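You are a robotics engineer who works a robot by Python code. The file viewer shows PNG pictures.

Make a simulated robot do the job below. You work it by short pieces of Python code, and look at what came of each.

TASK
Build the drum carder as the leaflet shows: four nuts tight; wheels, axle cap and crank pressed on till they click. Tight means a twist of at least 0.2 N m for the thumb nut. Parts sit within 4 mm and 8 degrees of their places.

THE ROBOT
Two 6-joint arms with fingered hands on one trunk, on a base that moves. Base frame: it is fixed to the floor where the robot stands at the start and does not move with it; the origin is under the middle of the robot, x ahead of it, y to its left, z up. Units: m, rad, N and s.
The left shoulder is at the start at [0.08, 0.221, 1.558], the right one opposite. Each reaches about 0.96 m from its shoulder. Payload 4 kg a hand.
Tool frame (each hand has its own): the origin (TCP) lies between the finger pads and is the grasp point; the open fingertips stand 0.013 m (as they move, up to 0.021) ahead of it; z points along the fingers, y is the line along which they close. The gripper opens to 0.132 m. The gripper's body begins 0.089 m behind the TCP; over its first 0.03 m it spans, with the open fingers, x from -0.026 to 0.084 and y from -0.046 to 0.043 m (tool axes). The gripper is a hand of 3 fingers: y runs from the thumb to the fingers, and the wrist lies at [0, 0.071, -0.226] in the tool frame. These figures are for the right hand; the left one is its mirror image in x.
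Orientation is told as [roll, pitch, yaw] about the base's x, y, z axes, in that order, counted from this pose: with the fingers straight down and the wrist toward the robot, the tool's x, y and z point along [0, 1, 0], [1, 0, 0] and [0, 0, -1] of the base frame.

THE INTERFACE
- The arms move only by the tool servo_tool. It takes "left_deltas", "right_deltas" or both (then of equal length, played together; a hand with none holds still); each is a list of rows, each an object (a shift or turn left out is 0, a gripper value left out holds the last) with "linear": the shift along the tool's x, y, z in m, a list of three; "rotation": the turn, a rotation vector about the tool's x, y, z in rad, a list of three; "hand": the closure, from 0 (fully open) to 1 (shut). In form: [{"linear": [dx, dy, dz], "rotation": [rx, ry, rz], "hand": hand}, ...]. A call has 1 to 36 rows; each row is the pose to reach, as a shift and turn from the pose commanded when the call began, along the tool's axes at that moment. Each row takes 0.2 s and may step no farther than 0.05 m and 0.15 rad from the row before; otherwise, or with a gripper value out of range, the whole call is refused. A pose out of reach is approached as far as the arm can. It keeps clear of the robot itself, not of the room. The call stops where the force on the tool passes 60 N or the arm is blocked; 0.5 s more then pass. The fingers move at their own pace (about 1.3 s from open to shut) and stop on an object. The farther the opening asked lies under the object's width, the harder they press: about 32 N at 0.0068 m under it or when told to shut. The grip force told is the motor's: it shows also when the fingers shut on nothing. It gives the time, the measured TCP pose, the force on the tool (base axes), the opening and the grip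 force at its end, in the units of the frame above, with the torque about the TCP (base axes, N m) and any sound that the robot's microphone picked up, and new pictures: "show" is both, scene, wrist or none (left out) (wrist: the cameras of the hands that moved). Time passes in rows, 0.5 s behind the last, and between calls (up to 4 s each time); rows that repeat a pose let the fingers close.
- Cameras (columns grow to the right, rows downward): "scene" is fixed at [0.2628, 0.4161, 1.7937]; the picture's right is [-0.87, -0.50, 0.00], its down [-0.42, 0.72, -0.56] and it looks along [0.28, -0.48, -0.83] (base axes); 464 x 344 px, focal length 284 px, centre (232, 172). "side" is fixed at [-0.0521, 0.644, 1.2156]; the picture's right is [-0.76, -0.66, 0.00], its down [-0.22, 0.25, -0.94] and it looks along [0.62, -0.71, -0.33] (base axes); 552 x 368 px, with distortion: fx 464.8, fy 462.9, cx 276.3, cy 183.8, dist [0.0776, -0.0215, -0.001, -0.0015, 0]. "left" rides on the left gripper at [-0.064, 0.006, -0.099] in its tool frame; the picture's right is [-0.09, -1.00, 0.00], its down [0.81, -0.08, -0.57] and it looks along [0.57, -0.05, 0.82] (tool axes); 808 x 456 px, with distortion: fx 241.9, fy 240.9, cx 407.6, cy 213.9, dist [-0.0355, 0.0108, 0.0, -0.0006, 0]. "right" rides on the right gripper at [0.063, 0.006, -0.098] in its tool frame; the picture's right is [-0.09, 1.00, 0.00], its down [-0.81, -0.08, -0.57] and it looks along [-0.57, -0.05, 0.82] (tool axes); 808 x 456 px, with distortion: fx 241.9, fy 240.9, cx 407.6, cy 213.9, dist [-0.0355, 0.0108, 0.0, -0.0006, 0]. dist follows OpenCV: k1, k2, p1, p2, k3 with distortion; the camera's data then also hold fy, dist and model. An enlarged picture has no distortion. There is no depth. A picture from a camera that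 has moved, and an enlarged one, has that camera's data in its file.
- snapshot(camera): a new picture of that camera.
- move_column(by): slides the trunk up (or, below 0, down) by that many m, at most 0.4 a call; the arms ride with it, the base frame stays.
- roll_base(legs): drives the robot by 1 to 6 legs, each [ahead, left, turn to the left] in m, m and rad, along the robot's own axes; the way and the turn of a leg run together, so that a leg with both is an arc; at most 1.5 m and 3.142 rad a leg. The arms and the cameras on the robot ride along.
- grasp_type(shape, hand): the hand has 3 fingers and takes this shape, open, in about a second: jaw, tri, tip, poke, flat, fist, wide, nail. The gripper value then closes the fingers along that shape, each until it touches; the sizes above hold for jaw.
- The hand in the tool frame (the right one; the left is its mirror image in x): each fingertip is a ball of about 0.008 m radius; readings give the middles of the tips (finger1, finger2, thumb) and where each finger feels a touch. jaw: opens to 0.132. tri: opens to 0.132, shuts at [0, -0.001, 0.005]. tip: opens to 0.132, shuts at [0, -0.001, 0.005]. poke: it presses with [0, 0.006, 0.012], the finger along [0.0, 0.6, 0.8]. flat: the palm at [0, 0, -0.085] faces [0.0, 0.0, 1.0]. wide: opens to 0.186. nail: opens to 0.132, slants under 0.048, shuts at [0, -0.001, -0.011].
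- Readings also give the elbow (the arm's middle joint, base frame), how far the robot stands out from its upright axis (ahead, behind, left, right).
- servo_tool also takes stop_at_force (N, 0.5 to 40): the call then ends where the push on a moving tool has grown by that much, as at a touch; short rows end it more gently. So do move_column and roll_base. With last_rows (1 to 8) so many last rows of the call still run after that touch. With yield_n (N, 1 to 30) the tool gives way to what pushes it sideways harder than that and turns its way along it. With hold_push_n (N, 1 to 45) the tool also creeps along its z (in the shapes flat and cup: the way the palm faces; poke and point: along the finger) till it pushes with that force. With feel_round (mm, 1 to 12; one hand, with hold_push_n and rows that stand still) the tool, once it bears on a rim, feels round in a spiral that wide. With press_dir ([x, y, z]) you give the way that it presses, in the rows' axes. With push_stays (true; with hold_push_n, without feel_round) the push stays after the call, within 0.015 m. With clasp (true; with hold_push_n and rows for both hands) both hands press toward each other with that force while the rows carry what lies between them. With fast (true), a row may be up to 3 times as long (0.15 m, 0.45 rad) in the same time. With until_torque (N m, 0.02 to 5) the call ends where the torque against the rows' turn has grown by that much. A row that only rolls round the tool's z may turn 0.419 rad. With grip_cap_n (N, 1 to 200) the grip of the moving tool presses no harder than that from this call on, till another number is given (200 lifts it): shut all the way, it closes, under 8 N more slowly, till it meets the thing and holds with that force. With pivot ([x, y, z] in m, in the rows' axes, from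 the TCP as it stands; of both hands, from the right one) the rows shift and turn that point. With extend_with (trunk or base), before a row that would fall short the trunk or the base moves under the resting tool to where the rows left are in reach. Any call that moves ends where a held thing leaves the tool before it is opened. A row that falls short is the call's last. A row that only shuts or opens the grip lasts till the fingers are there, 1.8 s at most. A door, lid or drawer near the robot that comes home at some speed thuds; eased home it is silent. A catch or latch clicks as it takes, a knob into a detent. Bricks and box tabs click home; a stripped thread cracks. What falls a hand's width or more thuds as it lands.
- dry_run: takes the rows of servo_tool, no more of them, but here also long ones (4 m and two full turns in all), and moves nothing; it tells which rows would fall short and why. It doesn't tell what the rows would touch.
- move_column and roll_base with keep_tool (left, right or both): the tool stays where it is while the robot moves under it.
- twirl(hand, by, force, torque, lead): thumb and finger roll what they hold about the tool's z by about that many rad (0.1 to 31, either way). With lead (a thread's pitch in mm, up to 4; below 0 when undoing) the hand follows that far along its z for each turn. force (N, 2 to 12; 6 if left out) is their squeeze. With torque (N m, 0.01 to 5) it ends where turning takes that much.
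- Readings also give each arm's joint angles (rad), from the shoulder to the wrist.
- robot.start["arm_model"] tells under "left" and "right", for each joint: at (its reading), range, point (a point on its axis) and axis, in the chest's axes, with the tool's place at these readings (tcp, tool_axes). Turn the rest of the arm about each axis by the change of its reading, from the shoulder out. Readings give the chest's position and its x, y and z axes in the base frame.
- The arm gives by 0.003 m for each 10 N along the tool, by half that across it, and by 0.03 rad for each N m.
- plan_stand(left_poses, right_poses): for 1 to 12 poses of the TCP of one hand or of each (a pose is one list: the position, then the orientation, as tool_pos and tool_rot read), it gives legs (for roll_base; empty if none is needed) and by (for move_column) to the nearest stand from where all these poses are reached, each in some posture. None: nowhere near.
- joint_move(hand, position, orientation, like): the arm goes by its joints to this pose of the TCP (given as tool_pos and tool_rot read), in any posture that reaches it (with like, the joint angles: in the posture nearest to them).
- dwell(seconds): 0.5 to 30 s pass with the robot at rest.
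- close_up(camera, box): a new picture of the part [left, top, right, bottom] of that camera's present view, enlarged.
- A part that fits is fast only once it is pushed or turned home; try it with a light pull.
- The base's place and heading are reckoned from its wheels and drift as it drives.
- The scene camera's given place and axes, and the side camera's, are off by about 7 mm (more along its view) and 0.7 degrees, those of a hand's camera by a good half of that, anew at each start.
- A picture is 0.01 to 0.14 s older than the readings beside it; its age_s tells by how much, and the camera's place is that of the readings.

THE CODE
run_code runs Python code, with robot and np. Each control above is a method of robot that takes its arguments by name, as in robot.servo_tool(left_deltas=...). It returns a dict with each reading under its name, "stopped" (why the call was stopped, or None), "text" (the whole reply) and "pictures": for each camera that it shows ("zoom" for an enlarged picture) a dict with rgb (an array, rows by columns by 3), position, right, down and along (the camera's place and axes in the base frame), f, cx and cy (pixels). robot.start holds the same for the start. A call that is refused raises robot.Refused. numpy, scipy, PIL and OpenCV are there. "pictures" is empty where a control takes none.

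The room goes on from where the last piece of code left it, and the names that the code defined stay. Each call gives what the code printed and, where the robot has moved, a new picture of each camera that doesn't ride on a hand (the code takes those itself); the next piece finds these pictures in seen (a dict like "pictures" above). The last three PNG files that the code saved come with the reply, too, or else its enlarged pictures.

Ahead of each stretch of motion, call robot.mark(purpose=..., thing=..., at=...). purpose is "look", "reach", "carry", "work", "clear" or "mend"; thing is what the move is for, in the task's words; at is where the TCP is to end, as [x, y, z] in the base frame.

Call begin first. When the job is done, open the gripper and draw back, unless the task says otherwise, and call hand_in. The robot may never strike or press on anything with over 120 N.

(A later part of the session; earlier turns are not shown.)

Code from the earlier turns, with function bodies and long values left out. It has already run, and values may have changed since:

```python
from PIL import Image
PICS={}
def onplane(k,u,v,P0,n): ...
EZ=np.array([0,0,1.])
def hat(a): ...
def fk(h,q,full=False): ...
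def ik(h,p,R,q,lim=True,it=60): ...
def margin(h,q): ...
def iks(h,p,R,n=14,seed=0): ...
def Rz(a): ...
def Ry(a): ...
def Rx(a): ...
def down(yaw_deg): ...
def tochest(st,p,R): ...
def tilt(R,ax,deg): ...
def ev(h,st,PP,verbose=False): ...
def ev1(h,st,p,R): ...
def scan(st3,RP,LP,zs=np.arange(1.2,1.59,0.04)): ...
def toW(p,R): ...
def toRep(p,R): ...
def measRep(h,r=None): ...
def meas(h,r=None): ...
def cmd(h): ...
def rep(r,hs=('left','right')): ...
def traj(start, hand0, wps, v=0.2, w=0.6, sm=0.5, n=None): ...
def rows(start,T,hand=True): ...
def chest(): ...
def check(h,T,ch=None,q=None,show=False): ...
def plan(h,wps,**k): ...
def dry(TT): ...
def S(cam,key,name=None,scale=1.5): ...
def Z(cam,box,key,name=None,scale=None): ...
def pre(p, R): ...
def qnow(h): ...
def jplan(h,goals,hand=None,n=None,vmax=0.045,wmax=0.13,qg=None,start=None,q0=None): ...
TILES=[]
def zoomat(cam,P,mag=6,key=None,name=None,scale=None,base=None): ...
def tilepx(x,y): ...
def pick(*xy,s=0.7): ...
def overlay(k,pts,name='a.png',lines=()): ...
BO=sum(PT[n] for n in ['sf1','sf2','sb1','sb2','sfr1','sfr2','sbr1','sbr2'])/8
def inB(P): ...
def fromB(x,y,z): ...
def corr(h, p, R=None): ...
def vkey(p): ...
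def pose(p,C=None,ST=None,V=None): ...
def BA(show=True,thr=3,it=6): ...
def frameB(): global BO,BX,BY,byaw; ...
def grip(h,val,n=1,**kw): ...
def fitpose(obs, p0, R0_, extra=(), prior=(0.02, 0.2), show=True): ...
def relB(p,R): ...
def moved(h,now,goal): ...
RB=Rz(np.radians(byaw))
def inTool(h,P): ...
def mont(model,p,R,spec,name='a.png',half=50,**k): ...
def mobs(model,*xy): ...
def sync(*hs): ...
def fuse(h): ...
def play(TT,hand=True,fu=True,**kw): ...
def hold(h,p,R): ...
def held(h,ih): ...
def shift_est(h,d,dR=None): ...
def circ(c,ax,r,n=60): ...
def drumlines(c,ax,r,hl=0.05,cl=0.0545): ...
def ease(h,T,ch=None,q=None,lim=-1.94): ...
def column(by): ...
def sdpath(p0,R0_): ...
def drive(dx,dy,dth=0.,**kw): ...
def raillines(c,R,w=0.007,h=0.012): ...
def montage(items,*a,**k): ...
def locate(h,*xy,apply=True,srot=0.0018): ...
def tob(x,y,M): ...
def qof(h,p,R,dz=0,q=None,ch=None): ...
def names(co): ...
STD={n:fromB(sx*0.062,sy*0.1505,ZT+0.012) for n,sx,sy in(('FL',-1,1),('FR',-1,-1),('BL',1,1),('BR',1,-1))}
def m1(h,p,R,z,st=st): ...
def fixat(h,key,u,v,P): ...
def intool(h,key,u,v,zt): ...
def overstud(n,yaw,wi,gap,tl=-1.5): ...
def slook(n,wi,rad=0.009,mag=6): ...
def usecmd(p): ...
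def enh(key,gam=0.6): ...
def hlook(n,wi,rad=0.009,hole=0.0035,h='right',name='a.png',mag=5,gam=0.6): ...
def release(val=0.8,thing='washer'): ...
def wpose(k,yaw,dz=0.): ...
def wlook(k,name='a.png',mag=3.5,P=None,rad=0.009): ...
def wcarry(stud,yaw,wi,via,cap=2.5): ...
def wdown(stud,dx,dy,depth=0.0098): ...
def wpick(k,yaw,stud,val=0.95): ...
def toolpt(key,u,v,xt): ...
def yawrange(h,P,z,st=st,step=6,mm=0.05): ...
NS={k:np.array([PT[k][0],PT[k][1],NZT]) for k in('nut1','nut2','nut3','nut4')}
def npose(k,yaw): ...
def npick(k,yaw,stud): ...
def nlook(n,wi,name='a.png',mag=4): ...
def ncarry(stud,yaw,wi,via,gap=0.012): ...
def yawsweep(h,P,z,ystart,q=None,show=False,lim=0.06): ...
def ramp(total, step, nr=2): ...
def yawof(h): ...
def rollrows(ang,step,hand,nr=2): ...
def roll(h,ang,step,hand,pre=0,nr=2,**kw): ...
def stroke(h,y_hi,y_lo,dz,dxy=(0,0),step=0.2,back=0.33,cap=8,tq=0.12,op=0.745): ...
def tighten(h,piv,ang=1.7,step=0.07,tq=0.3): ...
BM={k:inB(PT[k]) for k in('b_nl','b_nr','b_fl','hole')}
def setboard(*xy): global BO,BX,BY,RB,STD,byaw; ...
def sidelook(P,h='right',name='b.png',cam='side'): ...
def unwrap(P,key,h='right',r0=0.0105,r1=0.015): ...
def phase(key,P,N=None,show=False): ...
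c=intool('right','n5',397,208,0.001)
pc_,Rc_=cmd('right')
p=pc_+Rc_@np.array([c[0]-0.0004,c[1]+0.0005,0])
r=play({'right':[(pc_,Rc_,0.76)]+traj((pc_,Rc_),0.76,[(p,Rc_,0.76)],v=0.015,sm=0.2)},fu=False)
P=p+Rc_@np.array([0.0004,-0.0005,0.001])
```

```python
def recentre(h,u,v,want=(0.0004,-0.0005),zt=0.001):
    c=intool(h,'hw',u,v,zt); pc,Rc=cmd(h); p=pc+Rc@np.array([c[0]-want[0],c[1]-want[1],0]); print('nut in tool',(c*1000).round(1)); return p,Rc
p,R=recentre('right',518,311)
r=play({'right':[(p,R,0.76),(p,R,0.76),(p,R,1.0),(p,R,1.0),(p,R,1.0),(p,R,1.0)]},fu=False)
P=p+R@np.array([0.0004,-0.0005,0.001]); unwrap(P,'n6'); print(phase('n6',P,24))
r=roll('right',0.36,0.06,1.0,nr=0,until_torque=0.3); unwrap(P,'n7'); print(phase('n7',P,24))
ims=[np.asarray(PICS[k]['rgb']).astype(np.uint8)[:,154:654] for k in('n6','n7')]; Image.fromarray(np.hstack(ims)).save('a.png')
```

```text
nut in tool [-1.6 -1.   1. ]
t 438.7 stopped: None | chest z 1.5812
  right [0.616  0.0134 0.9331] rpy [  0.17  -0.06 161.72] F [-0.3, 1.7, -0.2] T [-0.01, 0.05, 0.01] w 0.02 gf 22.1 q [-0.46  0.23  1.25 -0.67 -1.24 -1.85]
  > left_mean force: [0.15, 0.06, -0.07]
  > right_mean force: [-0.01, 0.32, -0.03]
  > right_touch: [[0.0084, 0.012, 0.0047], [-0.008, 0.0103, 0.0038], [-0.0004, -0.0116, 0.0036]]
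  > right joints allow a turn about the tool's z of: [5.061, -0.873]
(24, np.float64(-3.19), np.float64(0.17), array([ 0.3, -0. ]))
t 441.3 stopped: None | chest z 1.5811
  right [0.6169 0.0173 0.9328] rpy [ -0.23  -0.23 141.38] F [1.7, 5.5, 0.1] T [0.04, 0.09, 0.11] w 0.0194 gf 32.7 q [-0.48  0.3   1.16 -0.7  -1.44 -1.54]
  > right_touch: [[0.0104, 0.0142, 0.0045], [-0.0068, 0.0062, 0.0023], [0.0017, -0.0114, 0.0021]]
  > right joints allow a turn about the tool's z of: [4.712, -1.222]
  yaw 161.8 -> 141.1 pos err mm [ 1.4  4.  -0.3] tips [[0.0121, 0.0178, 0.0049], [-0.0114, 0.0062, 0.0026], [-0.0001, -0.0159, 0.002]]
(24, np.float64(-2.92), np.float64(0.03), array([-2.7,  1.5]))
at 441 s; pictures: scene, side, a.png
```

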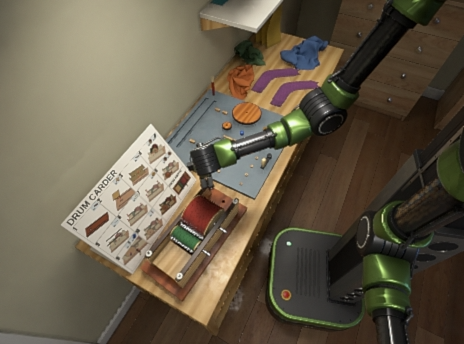

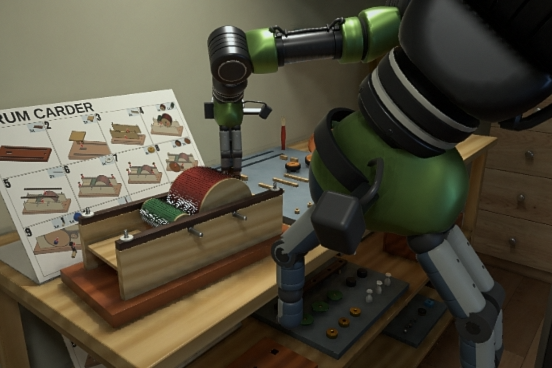

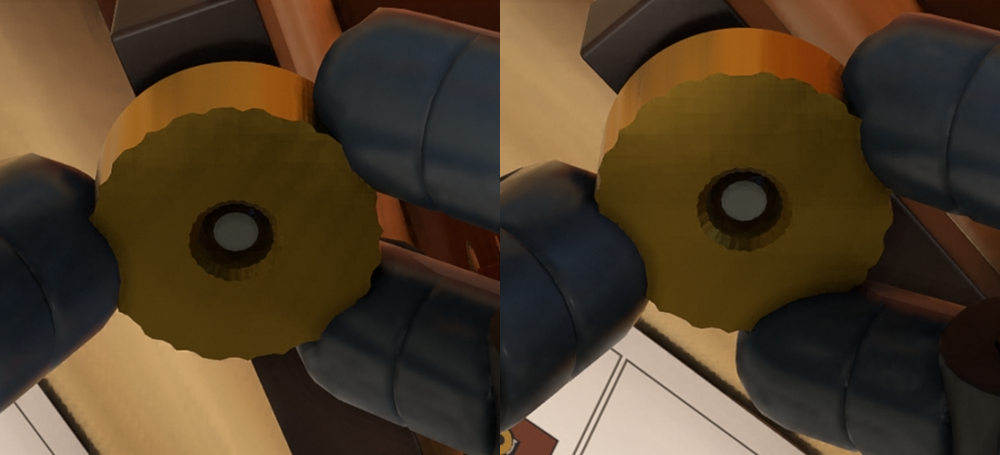

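```python
pc_,Rc_=cmd('right')
robot.mark(purpose='clear',thing='thumb nut',at=[float(x) for x in pc_+[0,0,0.025]])
r=play({'right':[(pc_,Rc_,0.745)]},fu=False)
p,R=npose('nut1',145)
T=plan('right',[(pc_+[0,0,0.026],None,None,0.08),(pc_+[-0.005,-0.08,0.024],down(143)),(p+[0.004,0.04,0.075],R,0.74),(p+[0,0,0.045],R,0.74,0.12),(p+[0,0,0.03],R,0.74,0.08)],v=0.25,w=0.7)
check('right',T)
robot.mark(purpose='reach',thing='thumb nut',at=[float(x) for x in p])
r=play({'right':T})
r=robot.move_column(by=-0.196,keep_tool='right'); rep(r); sync('left'); fuse('right')
wlook('nut1',P=NS['nut1'],rad=0.013,mag=2.5)
mont(BM,BO,RB,[('side','b_nl b_fl FL FR BL'),('scene','b_nl b_nr hole FL FR BL')],half=50,name='b.png')
```

```text
t 443.4 stopped: None | chest z 1.582
  right [0.6157 0.0141 0.934 ] rpy [ -0.06  -0.29 141.32] F [-0.2, 0.2, -0.2] T [-0.02, 0.0, 0.01] w 0.0346 gf 0.2 q [-0.48  0.31  1.15 -0.7  -1.44 -1.54]
  > left_mean force: [0.09, -0.47, -0.04]
  > right_mean force: [0.56, 0.9, -0.57]
  > right joints allow a turn about the tool's z of: [4.712, -1.222]
 check right 15 rows; margin(row,joint) (np.float64(0.473), 13, 5) max dq 0.16 ik err 0.0 q end [ 0.57 -0.19  1.52 -0.39 -0.71 -2.52]
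t 447.6 stopped: None | chest z 1.5823
  right [ 0.5747 -0.4029  0.8609] rpy [ -0.29   0.06 144.87] F [0.0, -0.3, 0.6] T [0.0, 0.01, -0.01] w 0.0351 gf 0.1 q [ 0.57 -0.2   1.53 -0.39 -0.71 -2.52]
  > right joints allow a turn about the tool's z of: [5.76, -0.175]
t 451.1 stopped: None | chest z 1.3859
  left [0.0682 0.4015 0.8201] rpy [   0.23    0.17 -172.03] F [-0.1, -0.1, 0.6] T [0.0, 0.04, 0.02] w 0.1033 gf 0.0 q [ 1.49 -0.22  2.    0.72 -1.82  1.6 ]
  right [ 0.5744 -0.4024  0.861 ] rpy [ -0.29  -0.06 144.87] F [1.0, -0.2, 0.0] T [-0.01, 0.0, 0.01] w 0.0351 gf 0.0 q [ 0.57 -0.23  2.14 -0.26 -1.26 -2.74]
pred px [517.6254 303.1196]
at 451 s; pictures: scene, side, a.png, b.png
```

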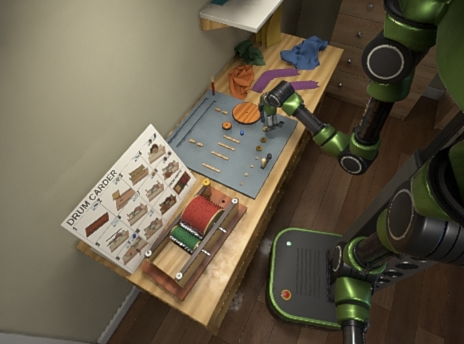

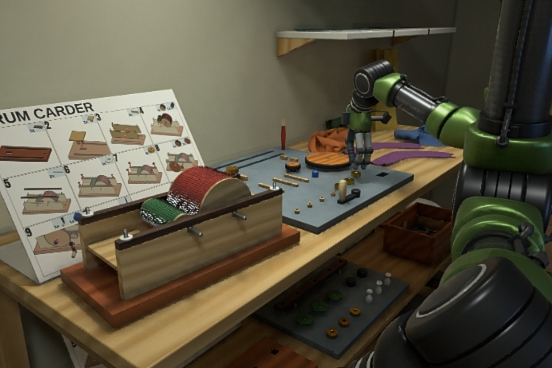

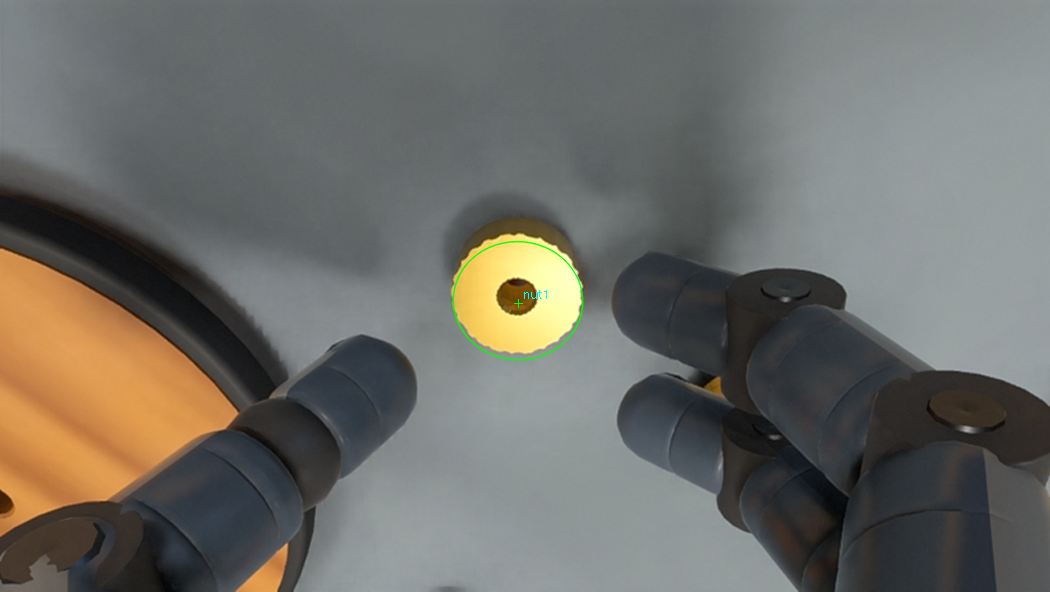

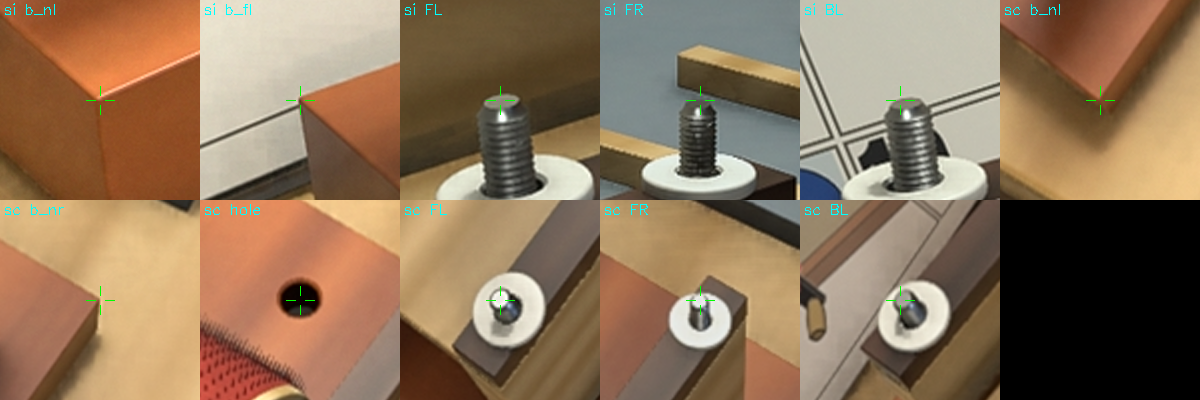

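```python
setboard((99,100),(300,100),(501,102),(698,103),(904,101),(1101,101),(99,300),(299,299),(500,299),(699,301),(902,299)) if TILES[0][1]=='b_nl' else None
fixat('right','hw',517,296,NS['nut1'])
npick('nut1',145,'BL')
```

```text
moved mm [-0.1 -0. ] deg 0.01 res [ 0.8  0.1  0.1  0.1 -0.2 -0.9  1.1 -1.5 -1.8 -0.4 -0.3 -0.4  0.6 -0.   0.6  0.5  0.2  0.6  0.6 -0.5 -0.9  0.6]
shift est mm [0.9 1.3 0. ]
t 453.7 stopped: stopped in row 9 (right hand): the force on the tool changed by as much as was asked; the commanded pose now lies on the row's line, as far along as the tool got | chest z 1.3859
  right [ 0.5737 -0.4053  0.8336] rpy [ -0.29  -0.06 144.87] F [0.7, 0.8, 0.6] T [-0.02, 0.03, 0.0] w 0.0353 gf 0.0 q [ 0.58 -0.25  2.06 -0.27 -1.17 -2.72]
  > right_touch: [[0.0148, 0.0249, 0.0143], -, -]
  > right joints allow a turn about the tool's z of: [1.396, -0.175]
  > stopped in row 9 (right hand): the force on the tool changed by as much as was asked; the commanded pose now lies on the row's line, as far along as the tool got
  (on line) [ 0.574  -0.4045  0.8336]
t 454.8 stopped: None | chest z 1.3859
  right [ 0.574  -0.4054  0.8338] rpy [ -0.29  -0.06 144.87] F [-0.3, 0.5, 0.8] T [0.02, -0.01, 0.01] w 0.0197 gf 5.9 q [ 0.58 -0.25  2.07 -0.27 -1.17 -2.72]
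  > right_touch: [-, [-0.0072, 0.0119, 0.0048], [0.0016, -0.0124, 0.0038]]
  > right joints allow a turn about the tool's z of: [1.396, -0.175]
[[0.0118, 0.0181, 0.0059], [-0.0112, 0.017, 0.0054], [0.0008, -0.0201, 0.004]]
t 456.0 stopped: None | chest z 1.3859
  right [ 0.5749 -0.4054  0.8458] rpy [ -0.29   0.06 144.87] F [-0.1, 0.0, -0.4] T [-0.01, 0.0, 0.02] w 0.0203 gf 6.5 q [ 0.58 -0.24  2.1  -0.26 -1.21 -2.74]
  > right_touch: [[0.0079, 0.0119, 0.0045], [-0.0063, 0.0126, 0.0053], [0.0008, -0.0108, 0.0036]]
  > right joints allow a turn about the tool's z of: [1.396, -0.175]
[[0.0121, 0.0177, 0.0048], [-0.0112, 0.017, 0.0054], [-0.0003, -0.0176, 0.0026]] zt 0.0029000000000001247
pred px [499.0895 294.3867]
at 456 s; pictures: scene, side, a.png, b.png
```

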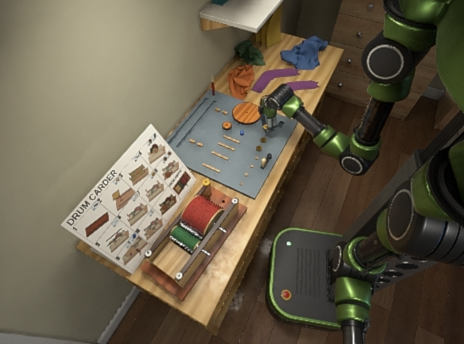

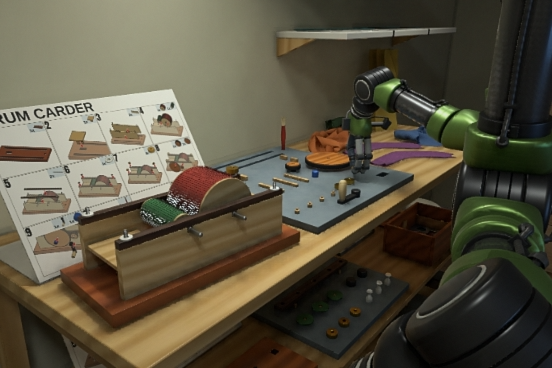

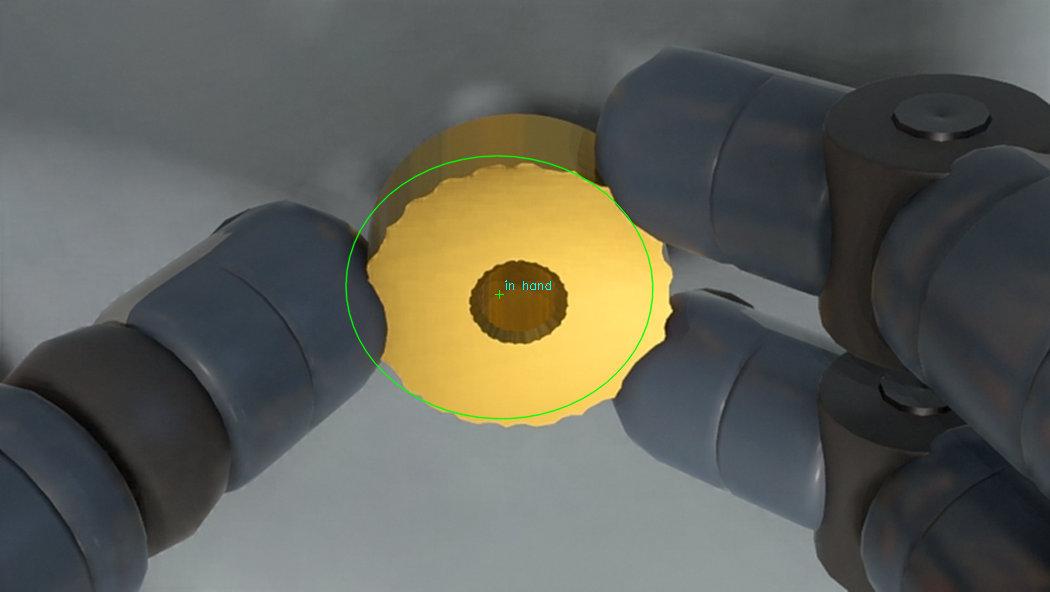

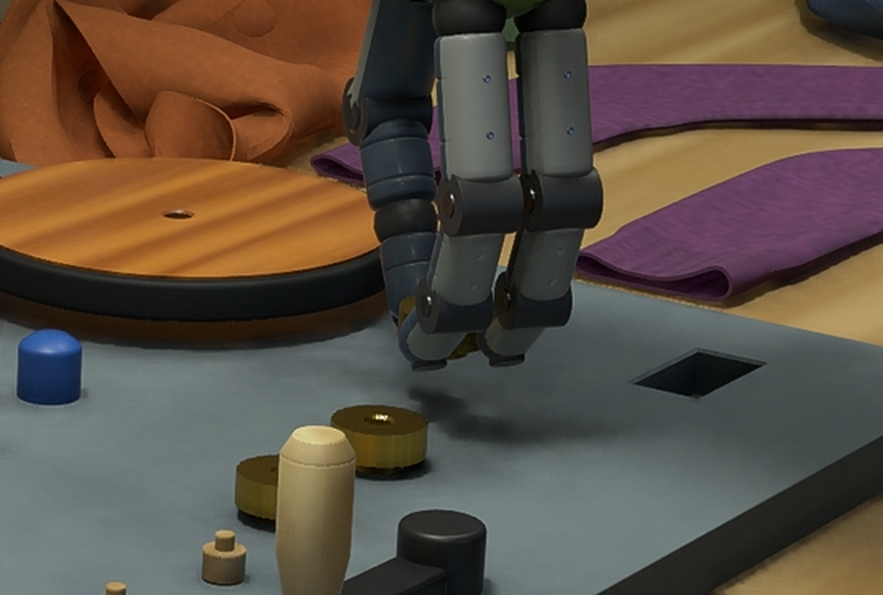

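```python
wi=intool('right','hw',519,302,0.0025); print(wi)
pc_,Rc_=cmd('right')
via=[(pc_+[0,0.005,0.05],down(145),None,0.15),(np.array([0.58,-0.2,0.94]),down(165)),(np.array([0.58,-0.04,0.985]),down(183)),(np.array([0.595,0.1,1.005]),down(197)),(STD['BL']+[-0.012,-0.07,0.07],down(208))]
ncarry('BL',211,wi,via)
```

```text
[-0.0007 -0.0002  0.0025]
 check right 23 rows; margin(row,joint) (np.float64(0.259), 1, 5) max dq 0.19 ik err 0.0 q end [-0.67  0.96  0.66 -0.36 -1.02 -2.55]
t 461.8 stopped: None | chest z 1.3853
  right [0.6348 0.3121 0.9597] rpy [   0.11    0.   -149.  ] F [-1.0, 0.0, -0.6] T [0.02, 0.0, 0.02] w 0.0203 gf 10.4 q [-0.68  0.94  0.73 -0.36 -1.05 -2.56]
  > right_touch: [[0.0074, 0.0111, 0.005], [-0.0077, 0.0106, 0.0043], [0.0012, -0.013, 0.004]]
  > right joints allow a turn about the tool's z of: [0.349, -0.349]
[[0.0122, 0.0164, 0.0049], [-0.0117, 0.0159, 0.0035], [-0.0003, -0.0176, 0.0026]]
W [636.6 424.8] foot [635.6 248.1] corners [array([626.8, 362.7]), array([523.5, 311. ])]
side W [539.4 264.3] tip [562.6 442.2]
at 462 s; pictures: scene, side, a.png, b.png
```

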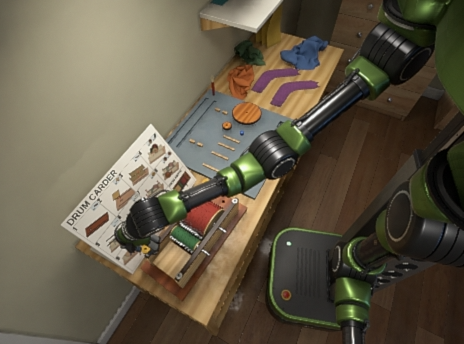

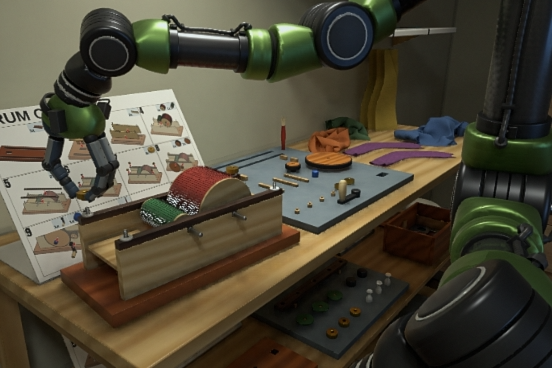

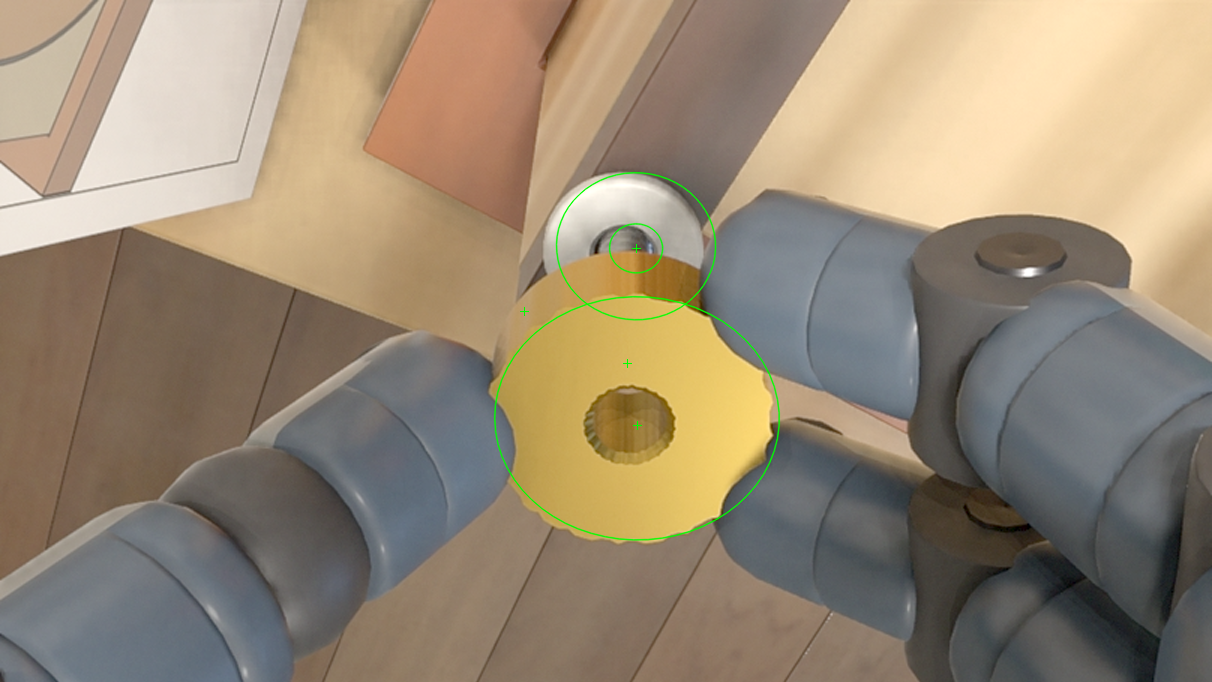

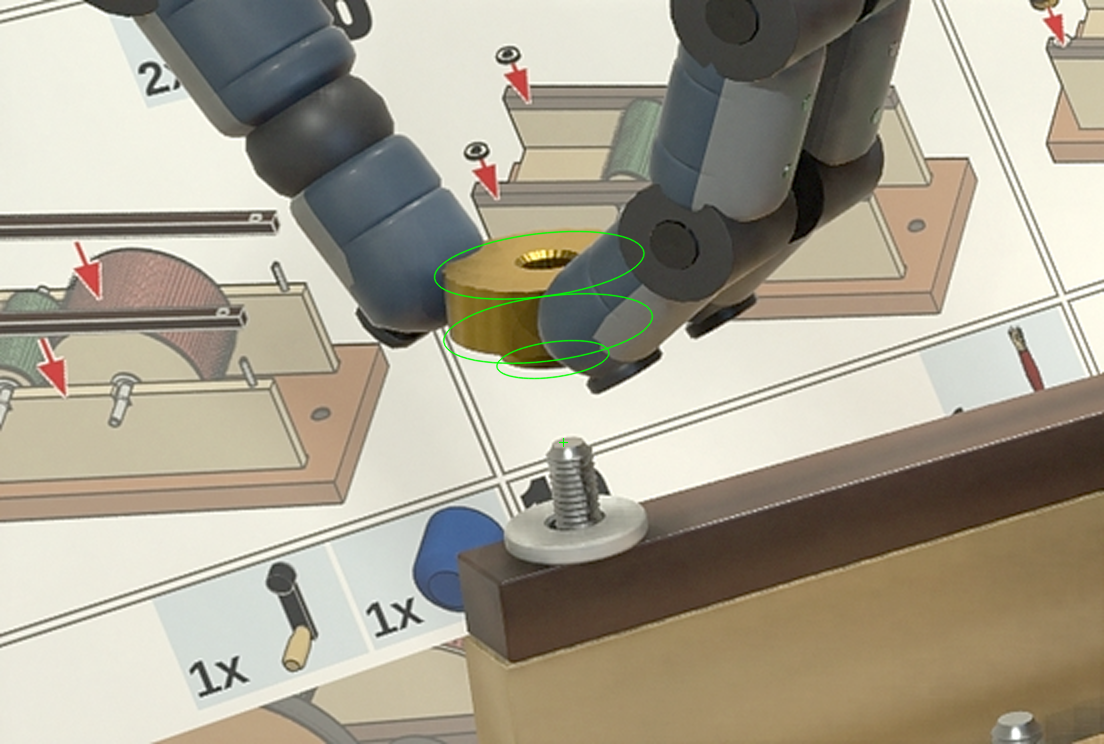

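```python
def nset(stud,d):
    pc,Rc=cmd('right'); z0=pc[2]; d=np.r_[d,0]
    T=plan('right',[(pc+d+[0,0,-0.004],Rc,None,0.015),(pc+d+[0,0,-0.0235],Rc,None,0.018)],sm=0.2); check('right',T)
    r=play({'right':T},fu=False,stop_at_force=3.5); print('went down',(z0-cmd('right')[0][2])*1000)
    P=np.r_[STD[stud][:2],0.9364]; zoomat('side',P,key='sw',scale=2); enh('sw',0.7); overlay('sw',{'':P},'b.png',[circ(P,EZ,0.013)])
nset('BL',[0.0003,0.0004])
```

```text
check right 8 rows; margin(row,joint) (np.float64(0.457), 1, 5) max dq 0.06 ik err 0.0 q end [-0.68  0.98  0.57 -0.38 -0.95 -2.52]
t 464.2 stopped: stopped in row 8 (right hand): the force on the tool changed by as much as was asked; the commanded pose now lies on the row's line, as far along as the tool got | chest z 1.3853
  right [0.6362 0.3124 0.9395] rpy [   0.11    0.   -149.06] F [-0.7, 0.0, 0.3] T [0.0, -0.03, 0.05] w 0.0187 gf 9.4 q [-0.68  0.95  0.64 -0.38 -0.98 -2.53]
  > right_touch: [[0.0086, 0.0108, 0.0049], [-0.0082, 0.011, 0.0048], [0.001, -0.0118, 0.0037]]
  > right joints allow a turn about the tool's z of: [0.349, -0.349]
  > stopped in row 8 (right hand): the force on the tool changed by as much as was asked; the commanded pose now lies on the row's line, as far along as the tool got
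  (on line) [0.6364 0.313  0.9395]
went down 19.92019441656645
at 464 s; pictures: scene, side, b.png
```

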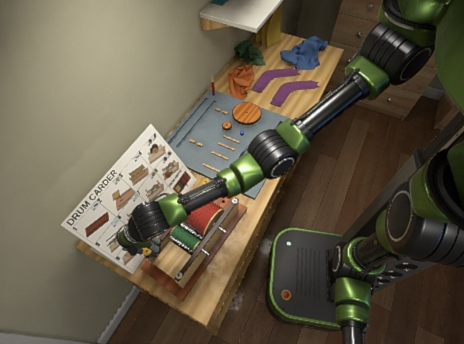

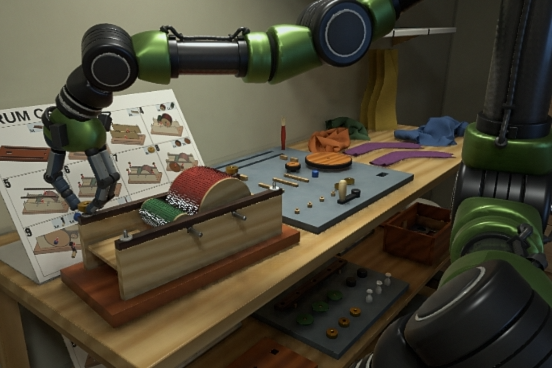

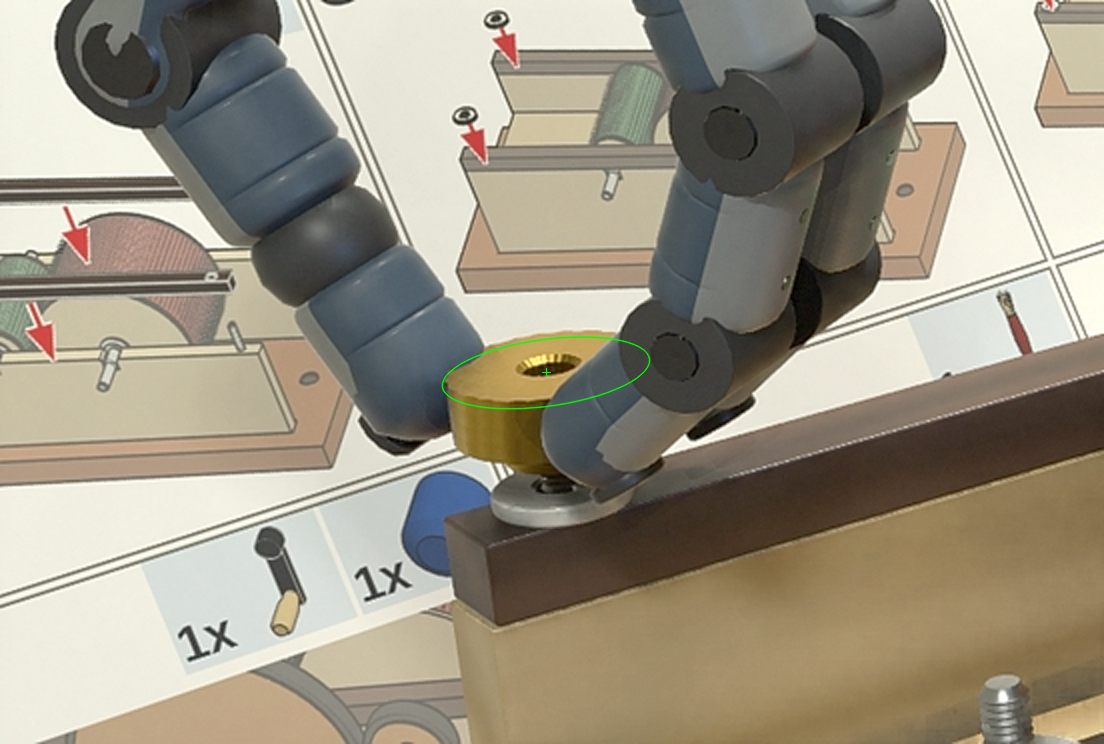

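```python
pc_,Rc_=cmd('right')
robot.mark(purpose='clear',thing='thumb nut',at=[float(x) for x in pc_+[0,0,0.025]])
r=play({'right':[(pc_,Rc_,0.74)]},fu=False)
p,R=npose('nut2',147)
T=plan('right',[(pc_+[0,0,0.025],None,None,0.08),(np.array([0.615,0.22,0.995]),down(204)),(np.array([0.595,0.09,1.0]),down(193)),(np.array([0.575,-0.06,0.98]),down(176)),(p+[0.005,0.05,0.085],down(150)),(p+[0,0,0.045],R,0.74,0.15),(p+[0,0,0.02],R,0.74,0.08)],v=0.27,w=0.75)
check('right',T)
robot.mark(purpose='reach',thing='thumb nut',at=[float(x) for x in p])
r=play({'right':T})
wlook('nut2',P=NS['nut2'],rad=0.013,mag=2.5)
zoomat('side',STD['BL']+[0,0,0.012],name='b.png',scale=1.4)
```

```text
t 465.3 stopped: None | chest z 1.3853
  right [0.6357 0.3121 0.9391] rpy [   0.11    0.   -149.  ] F [0.4, 0.3, -0.2] T [-0.03, -0.03, 0.0] w 0.0355 gf 0.1 q [-0.68  0.95  0.64 -0.38 -0.99 -2.53]
  > left_mean force: [0.01, 0.0, -0.19]
  > right_mean force: [0.21, 0.14, 0.4]
  > right joints allow a turn about the tool's z of: [0.349, -0.349]
 check right 20 rows; margin(row,joint) (np.float64(0.262), 13, 2) max dq 0.27 ik err 0.0 q end [ 0.37 -0.3   2.16 -0.37 -1.27 -2.57]
Traceback (most recent call last):
  File "code196", line 8, in <module>
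    r=play({'right':T})
  File "code51", line 14, in play
    r=robot.servo_tool(**{h+'_deltas':rows(st[h],TT[h][a:b],hand) for h in TT},**kw); rep(r,list(TT))
Refused: row 5 steps farther than a row can; nothing moved
at 465 s; pictures: scene, side
```

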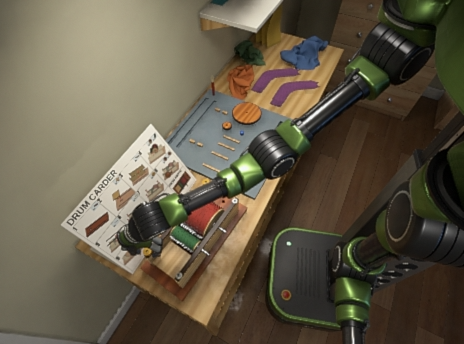

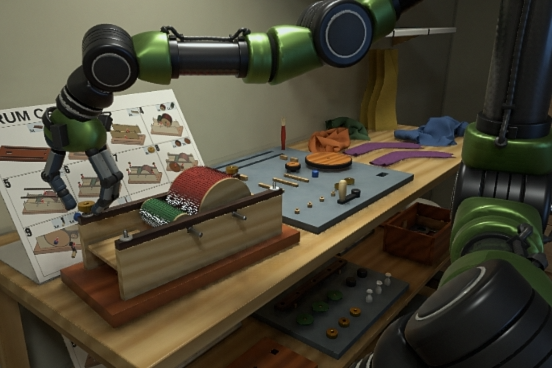

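```python
T=plan('right',[(pc_+[0,0,0.025],None,None,0.08),(np.array([0.615,0.22,0.995]),down(204)),(np.array([0.595,0.09,1.0]),down(193)),(np.array([0.575,-0.06,0.98]),down(176)),(p+[0.005,0.05,0.085],down(150)),(p+[0,0,0.045],R,0.74,0.15),(p+[0,0,0.02],R,0.74,0.08)],v=0.245,w=0.73)
r=play({'right':T})
wlook('nut2',P=NS['nut2'],rad=0.013,mag=2.5)
zoomat('side',STD['BL']+[0,0,0.012],name='b.png',scale=1.4)
```

```text
t 470.9 stopped: None | chest z 1.3849
  right [ 0.5546 -0.3446  0.852 ] rpy [ -0.06  -0.34 146.93] F [0.2, 0.1, -0.7] T [-0.03, -0.04, 0.0] w 0.0355 gf 0.1 q [ 0.37 -0.31  2.17 -0.37 -1.27 -2.57]
  > right joints allow a turn about the tool's z of: [1.222, -0.349]
pred px [518.0693 297.9916]
at 471 s; pictures: scene, side, a.png, b.png
```

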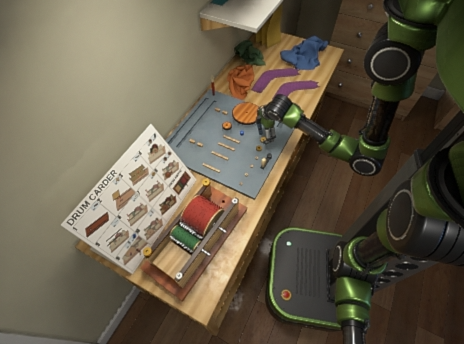

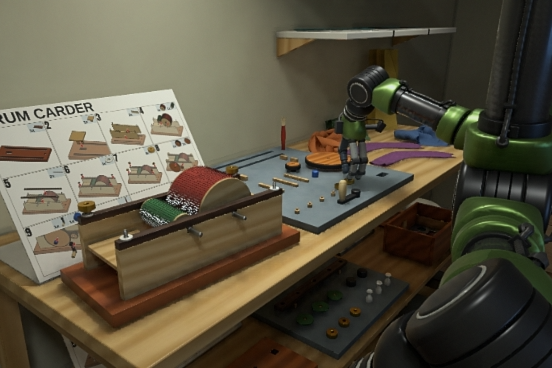

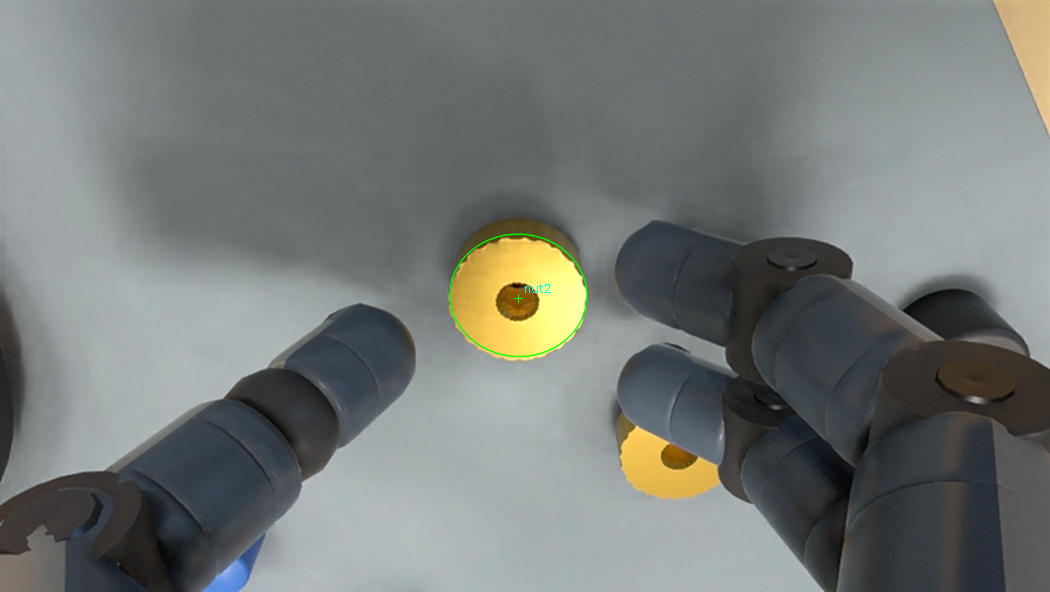

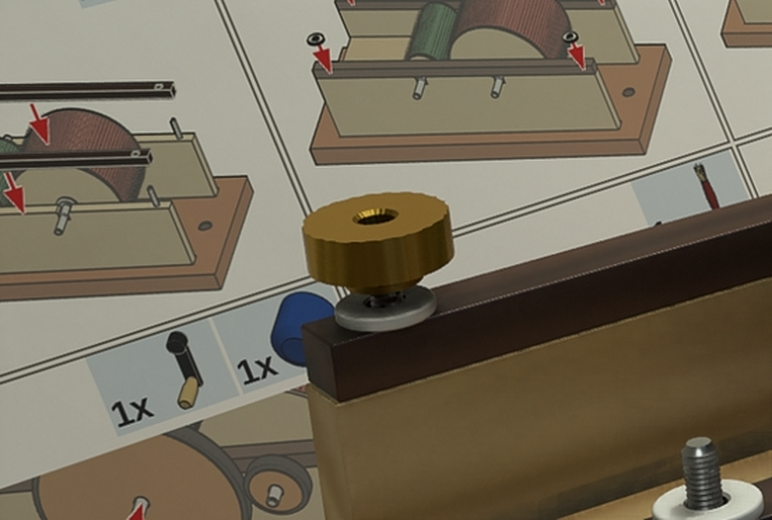

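```python
fixat('right','hw',517,302,NS['nut2'])
npick('nut2',147,'FL')
```

```text
shift est mm [-0.7 -0.5  0. ]
t 473.1 stopped: stopped in row 7 (right hand): the force on the tool changed by as much as was asked; the commanded pose now lies on the row's line, as far along as the tool got | chest z 1.3849
  right [ 0.5559 -0.344   0.8339] rpy [ -0.06  -0.23 147.05] F [1.7, 0.5, 2.0] T [-0.01, -0.06, 0.0] w 0.0357 gf 0.1 q [ 0.37 -0.32  2.12 -0.38 -1.22 -2.55]
  > right_touch: [-, -, [0.0009, -0.0282, 0.0133]]
  > right joints allow a turn about the tool's z of: [1.222, -0.349]
  > stopped in row 7 (right hand): the force on the tool changed by as much as was asked; the commanded pose now lies on the row's line, as far along as the tool got
  (on line) [ 0.5555 -0.3437  0.8339]
t 474.8 stopped: None | chest z 1.3849
  right [ 0.5561 -0.3445  0.8319] rpy [ -0.06  -0.34 146.93] F [0.4, -0.3, -0.1] T [-0.01, -0.04, -0.01] w 0.0191 gf 7.7 q [ 0.37 -0.31  2.12 -0.37 -1.22 -2.55]
  > right_touch: [[0.0079, 0.0124, 0.0054], [-0.0078, 0.0112, 0.0065], [0.0, -0.0118, 0.0049]]
  > right joints allow a turn about the tool's z of: [1.222, -0.349]
[[0.0121, 0.017, 0.0049], [-0.0121, 0.0148, 0.0056], [-0.0005, -0.0179, 0.0038]]
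t 476.2 stopped: None | chest z 1.3849
  right [ 0.5564 -0.3438  0.8473] rpy [ -0.06  -0.34 146.93] F [-0.4, -0.9, -0.9] T [0.01, -0.02, -0.04] w 0.0174 gf 10.2 q [ 0.37 -0.31  2.15 -0.37 -1.25 -2.57]
  > right_touch: [[0.0077, 0.0116, 0.0051], [-0.0079, 0.011, 0.005], [0.0007, -0.0118, 0.0038]]
  > right joints allow a turn about the tool's z of: [1.222, -0.349]
[[0.0121, 0.017, 0.0049], [-0.0121, 0.0148, 0.0056], [-0.0005, -0.0182, 0.0037]] zt 0.0031999999999999806
pred px [499.7725 288.5727]
at 476 s; pictures: scene, side, a.png, b.png
```

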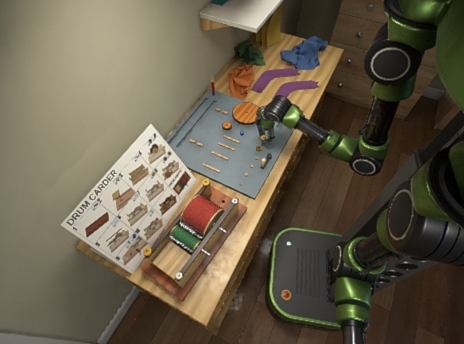

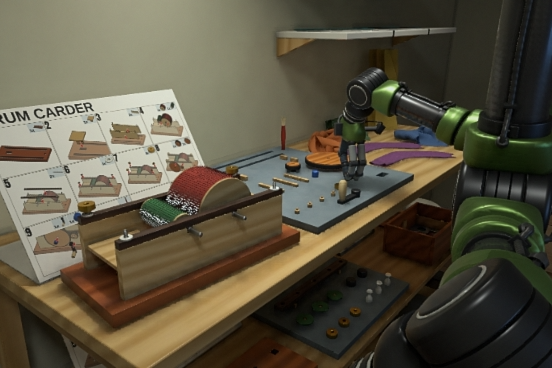

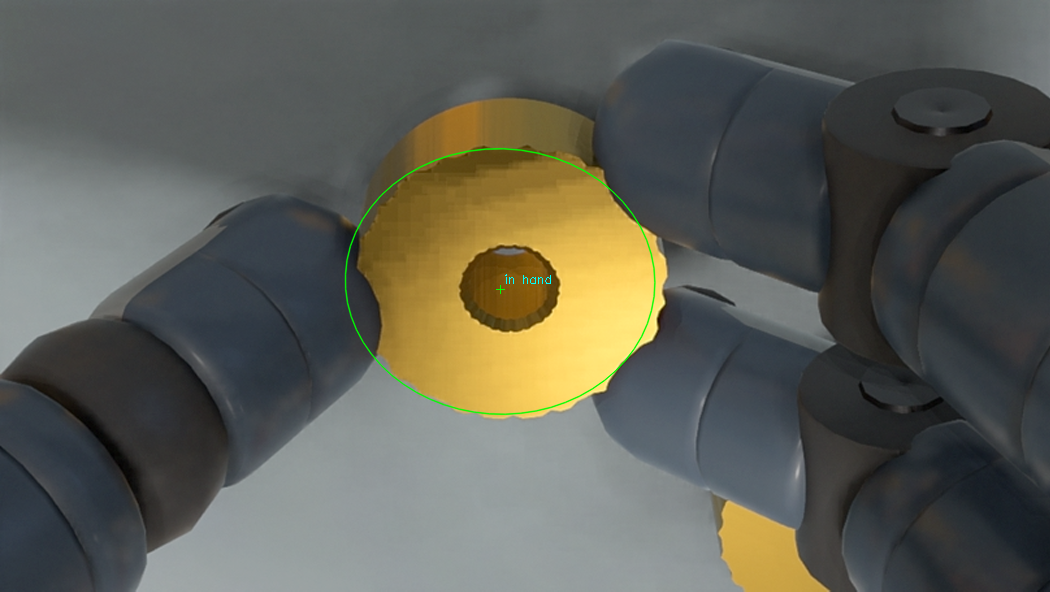

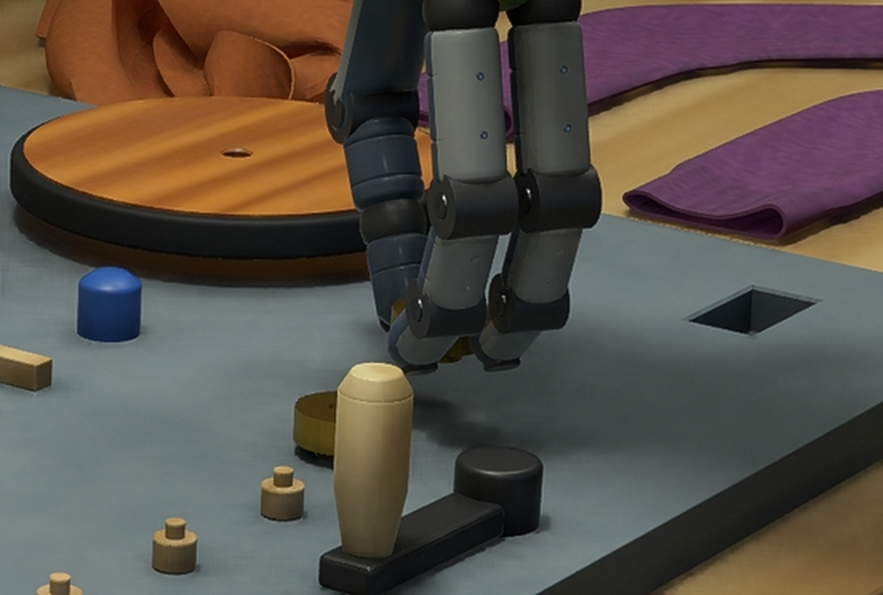

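```python
wi=intool('right','hw',510,288,0.0025); print(wi)
pc_,Rc_=cmd('right')
via=[(pc_+[0,0.005,0.055],down(148),None,0.15),(np.array([0.55,-0.2,0.94]),down(168)),(np.array([0.53,-0.05,0.98]),down(189)),(np.array([0.515,0.11,1.0]),down(206)),(STD['FL']+[-0.002,-0.07,0.068],down(222))]
ncarry('FL',226,wi,via)
```

```text
[ 0.0004 -0.0009  0.0025]
 check right 22 rows; margin(row,joint) (np.float64(0.23), 5, 2) max dq 0.15 ik err 0.0 q end [-0.83  0.73  1.1  -0.26 -1.19 -2.74]
t 481.8 stopped: None | chest z 1.3854
  right [0.5118 0.3208 0.9564] rpy [  -0.23   -0.17 -133.76] F [0.2, -0.1, -0.2] T [0.0, -0.01, -0.02] w 0.0188 gf 10.4 q [-0.83  0.72  1.13 -0.26 -1.2  -2.74]
  > right_touch: [[0.008, 0.0115, 0.0049], [-0.0087, 0.0105, 0.0048], [0.0005, -0.0119, 0.0039]]
  > right joints allow a turn about the tool's z of: [1.222, -0.175]
[[0.0121, 0.016, 0.0054], [-0.0121, 0.0148, 0.0056], [-0.0004, -0.0181, 0.0031]]
W [616.  416.2] foot [618.8 243.1] corners [array([575.8, 352.4]), array([488.2, 277.3])]
side W [538.4 255.1] tip [560.2 450.4]
at 482 s; pictures: scene, side, a.png, b.png
```

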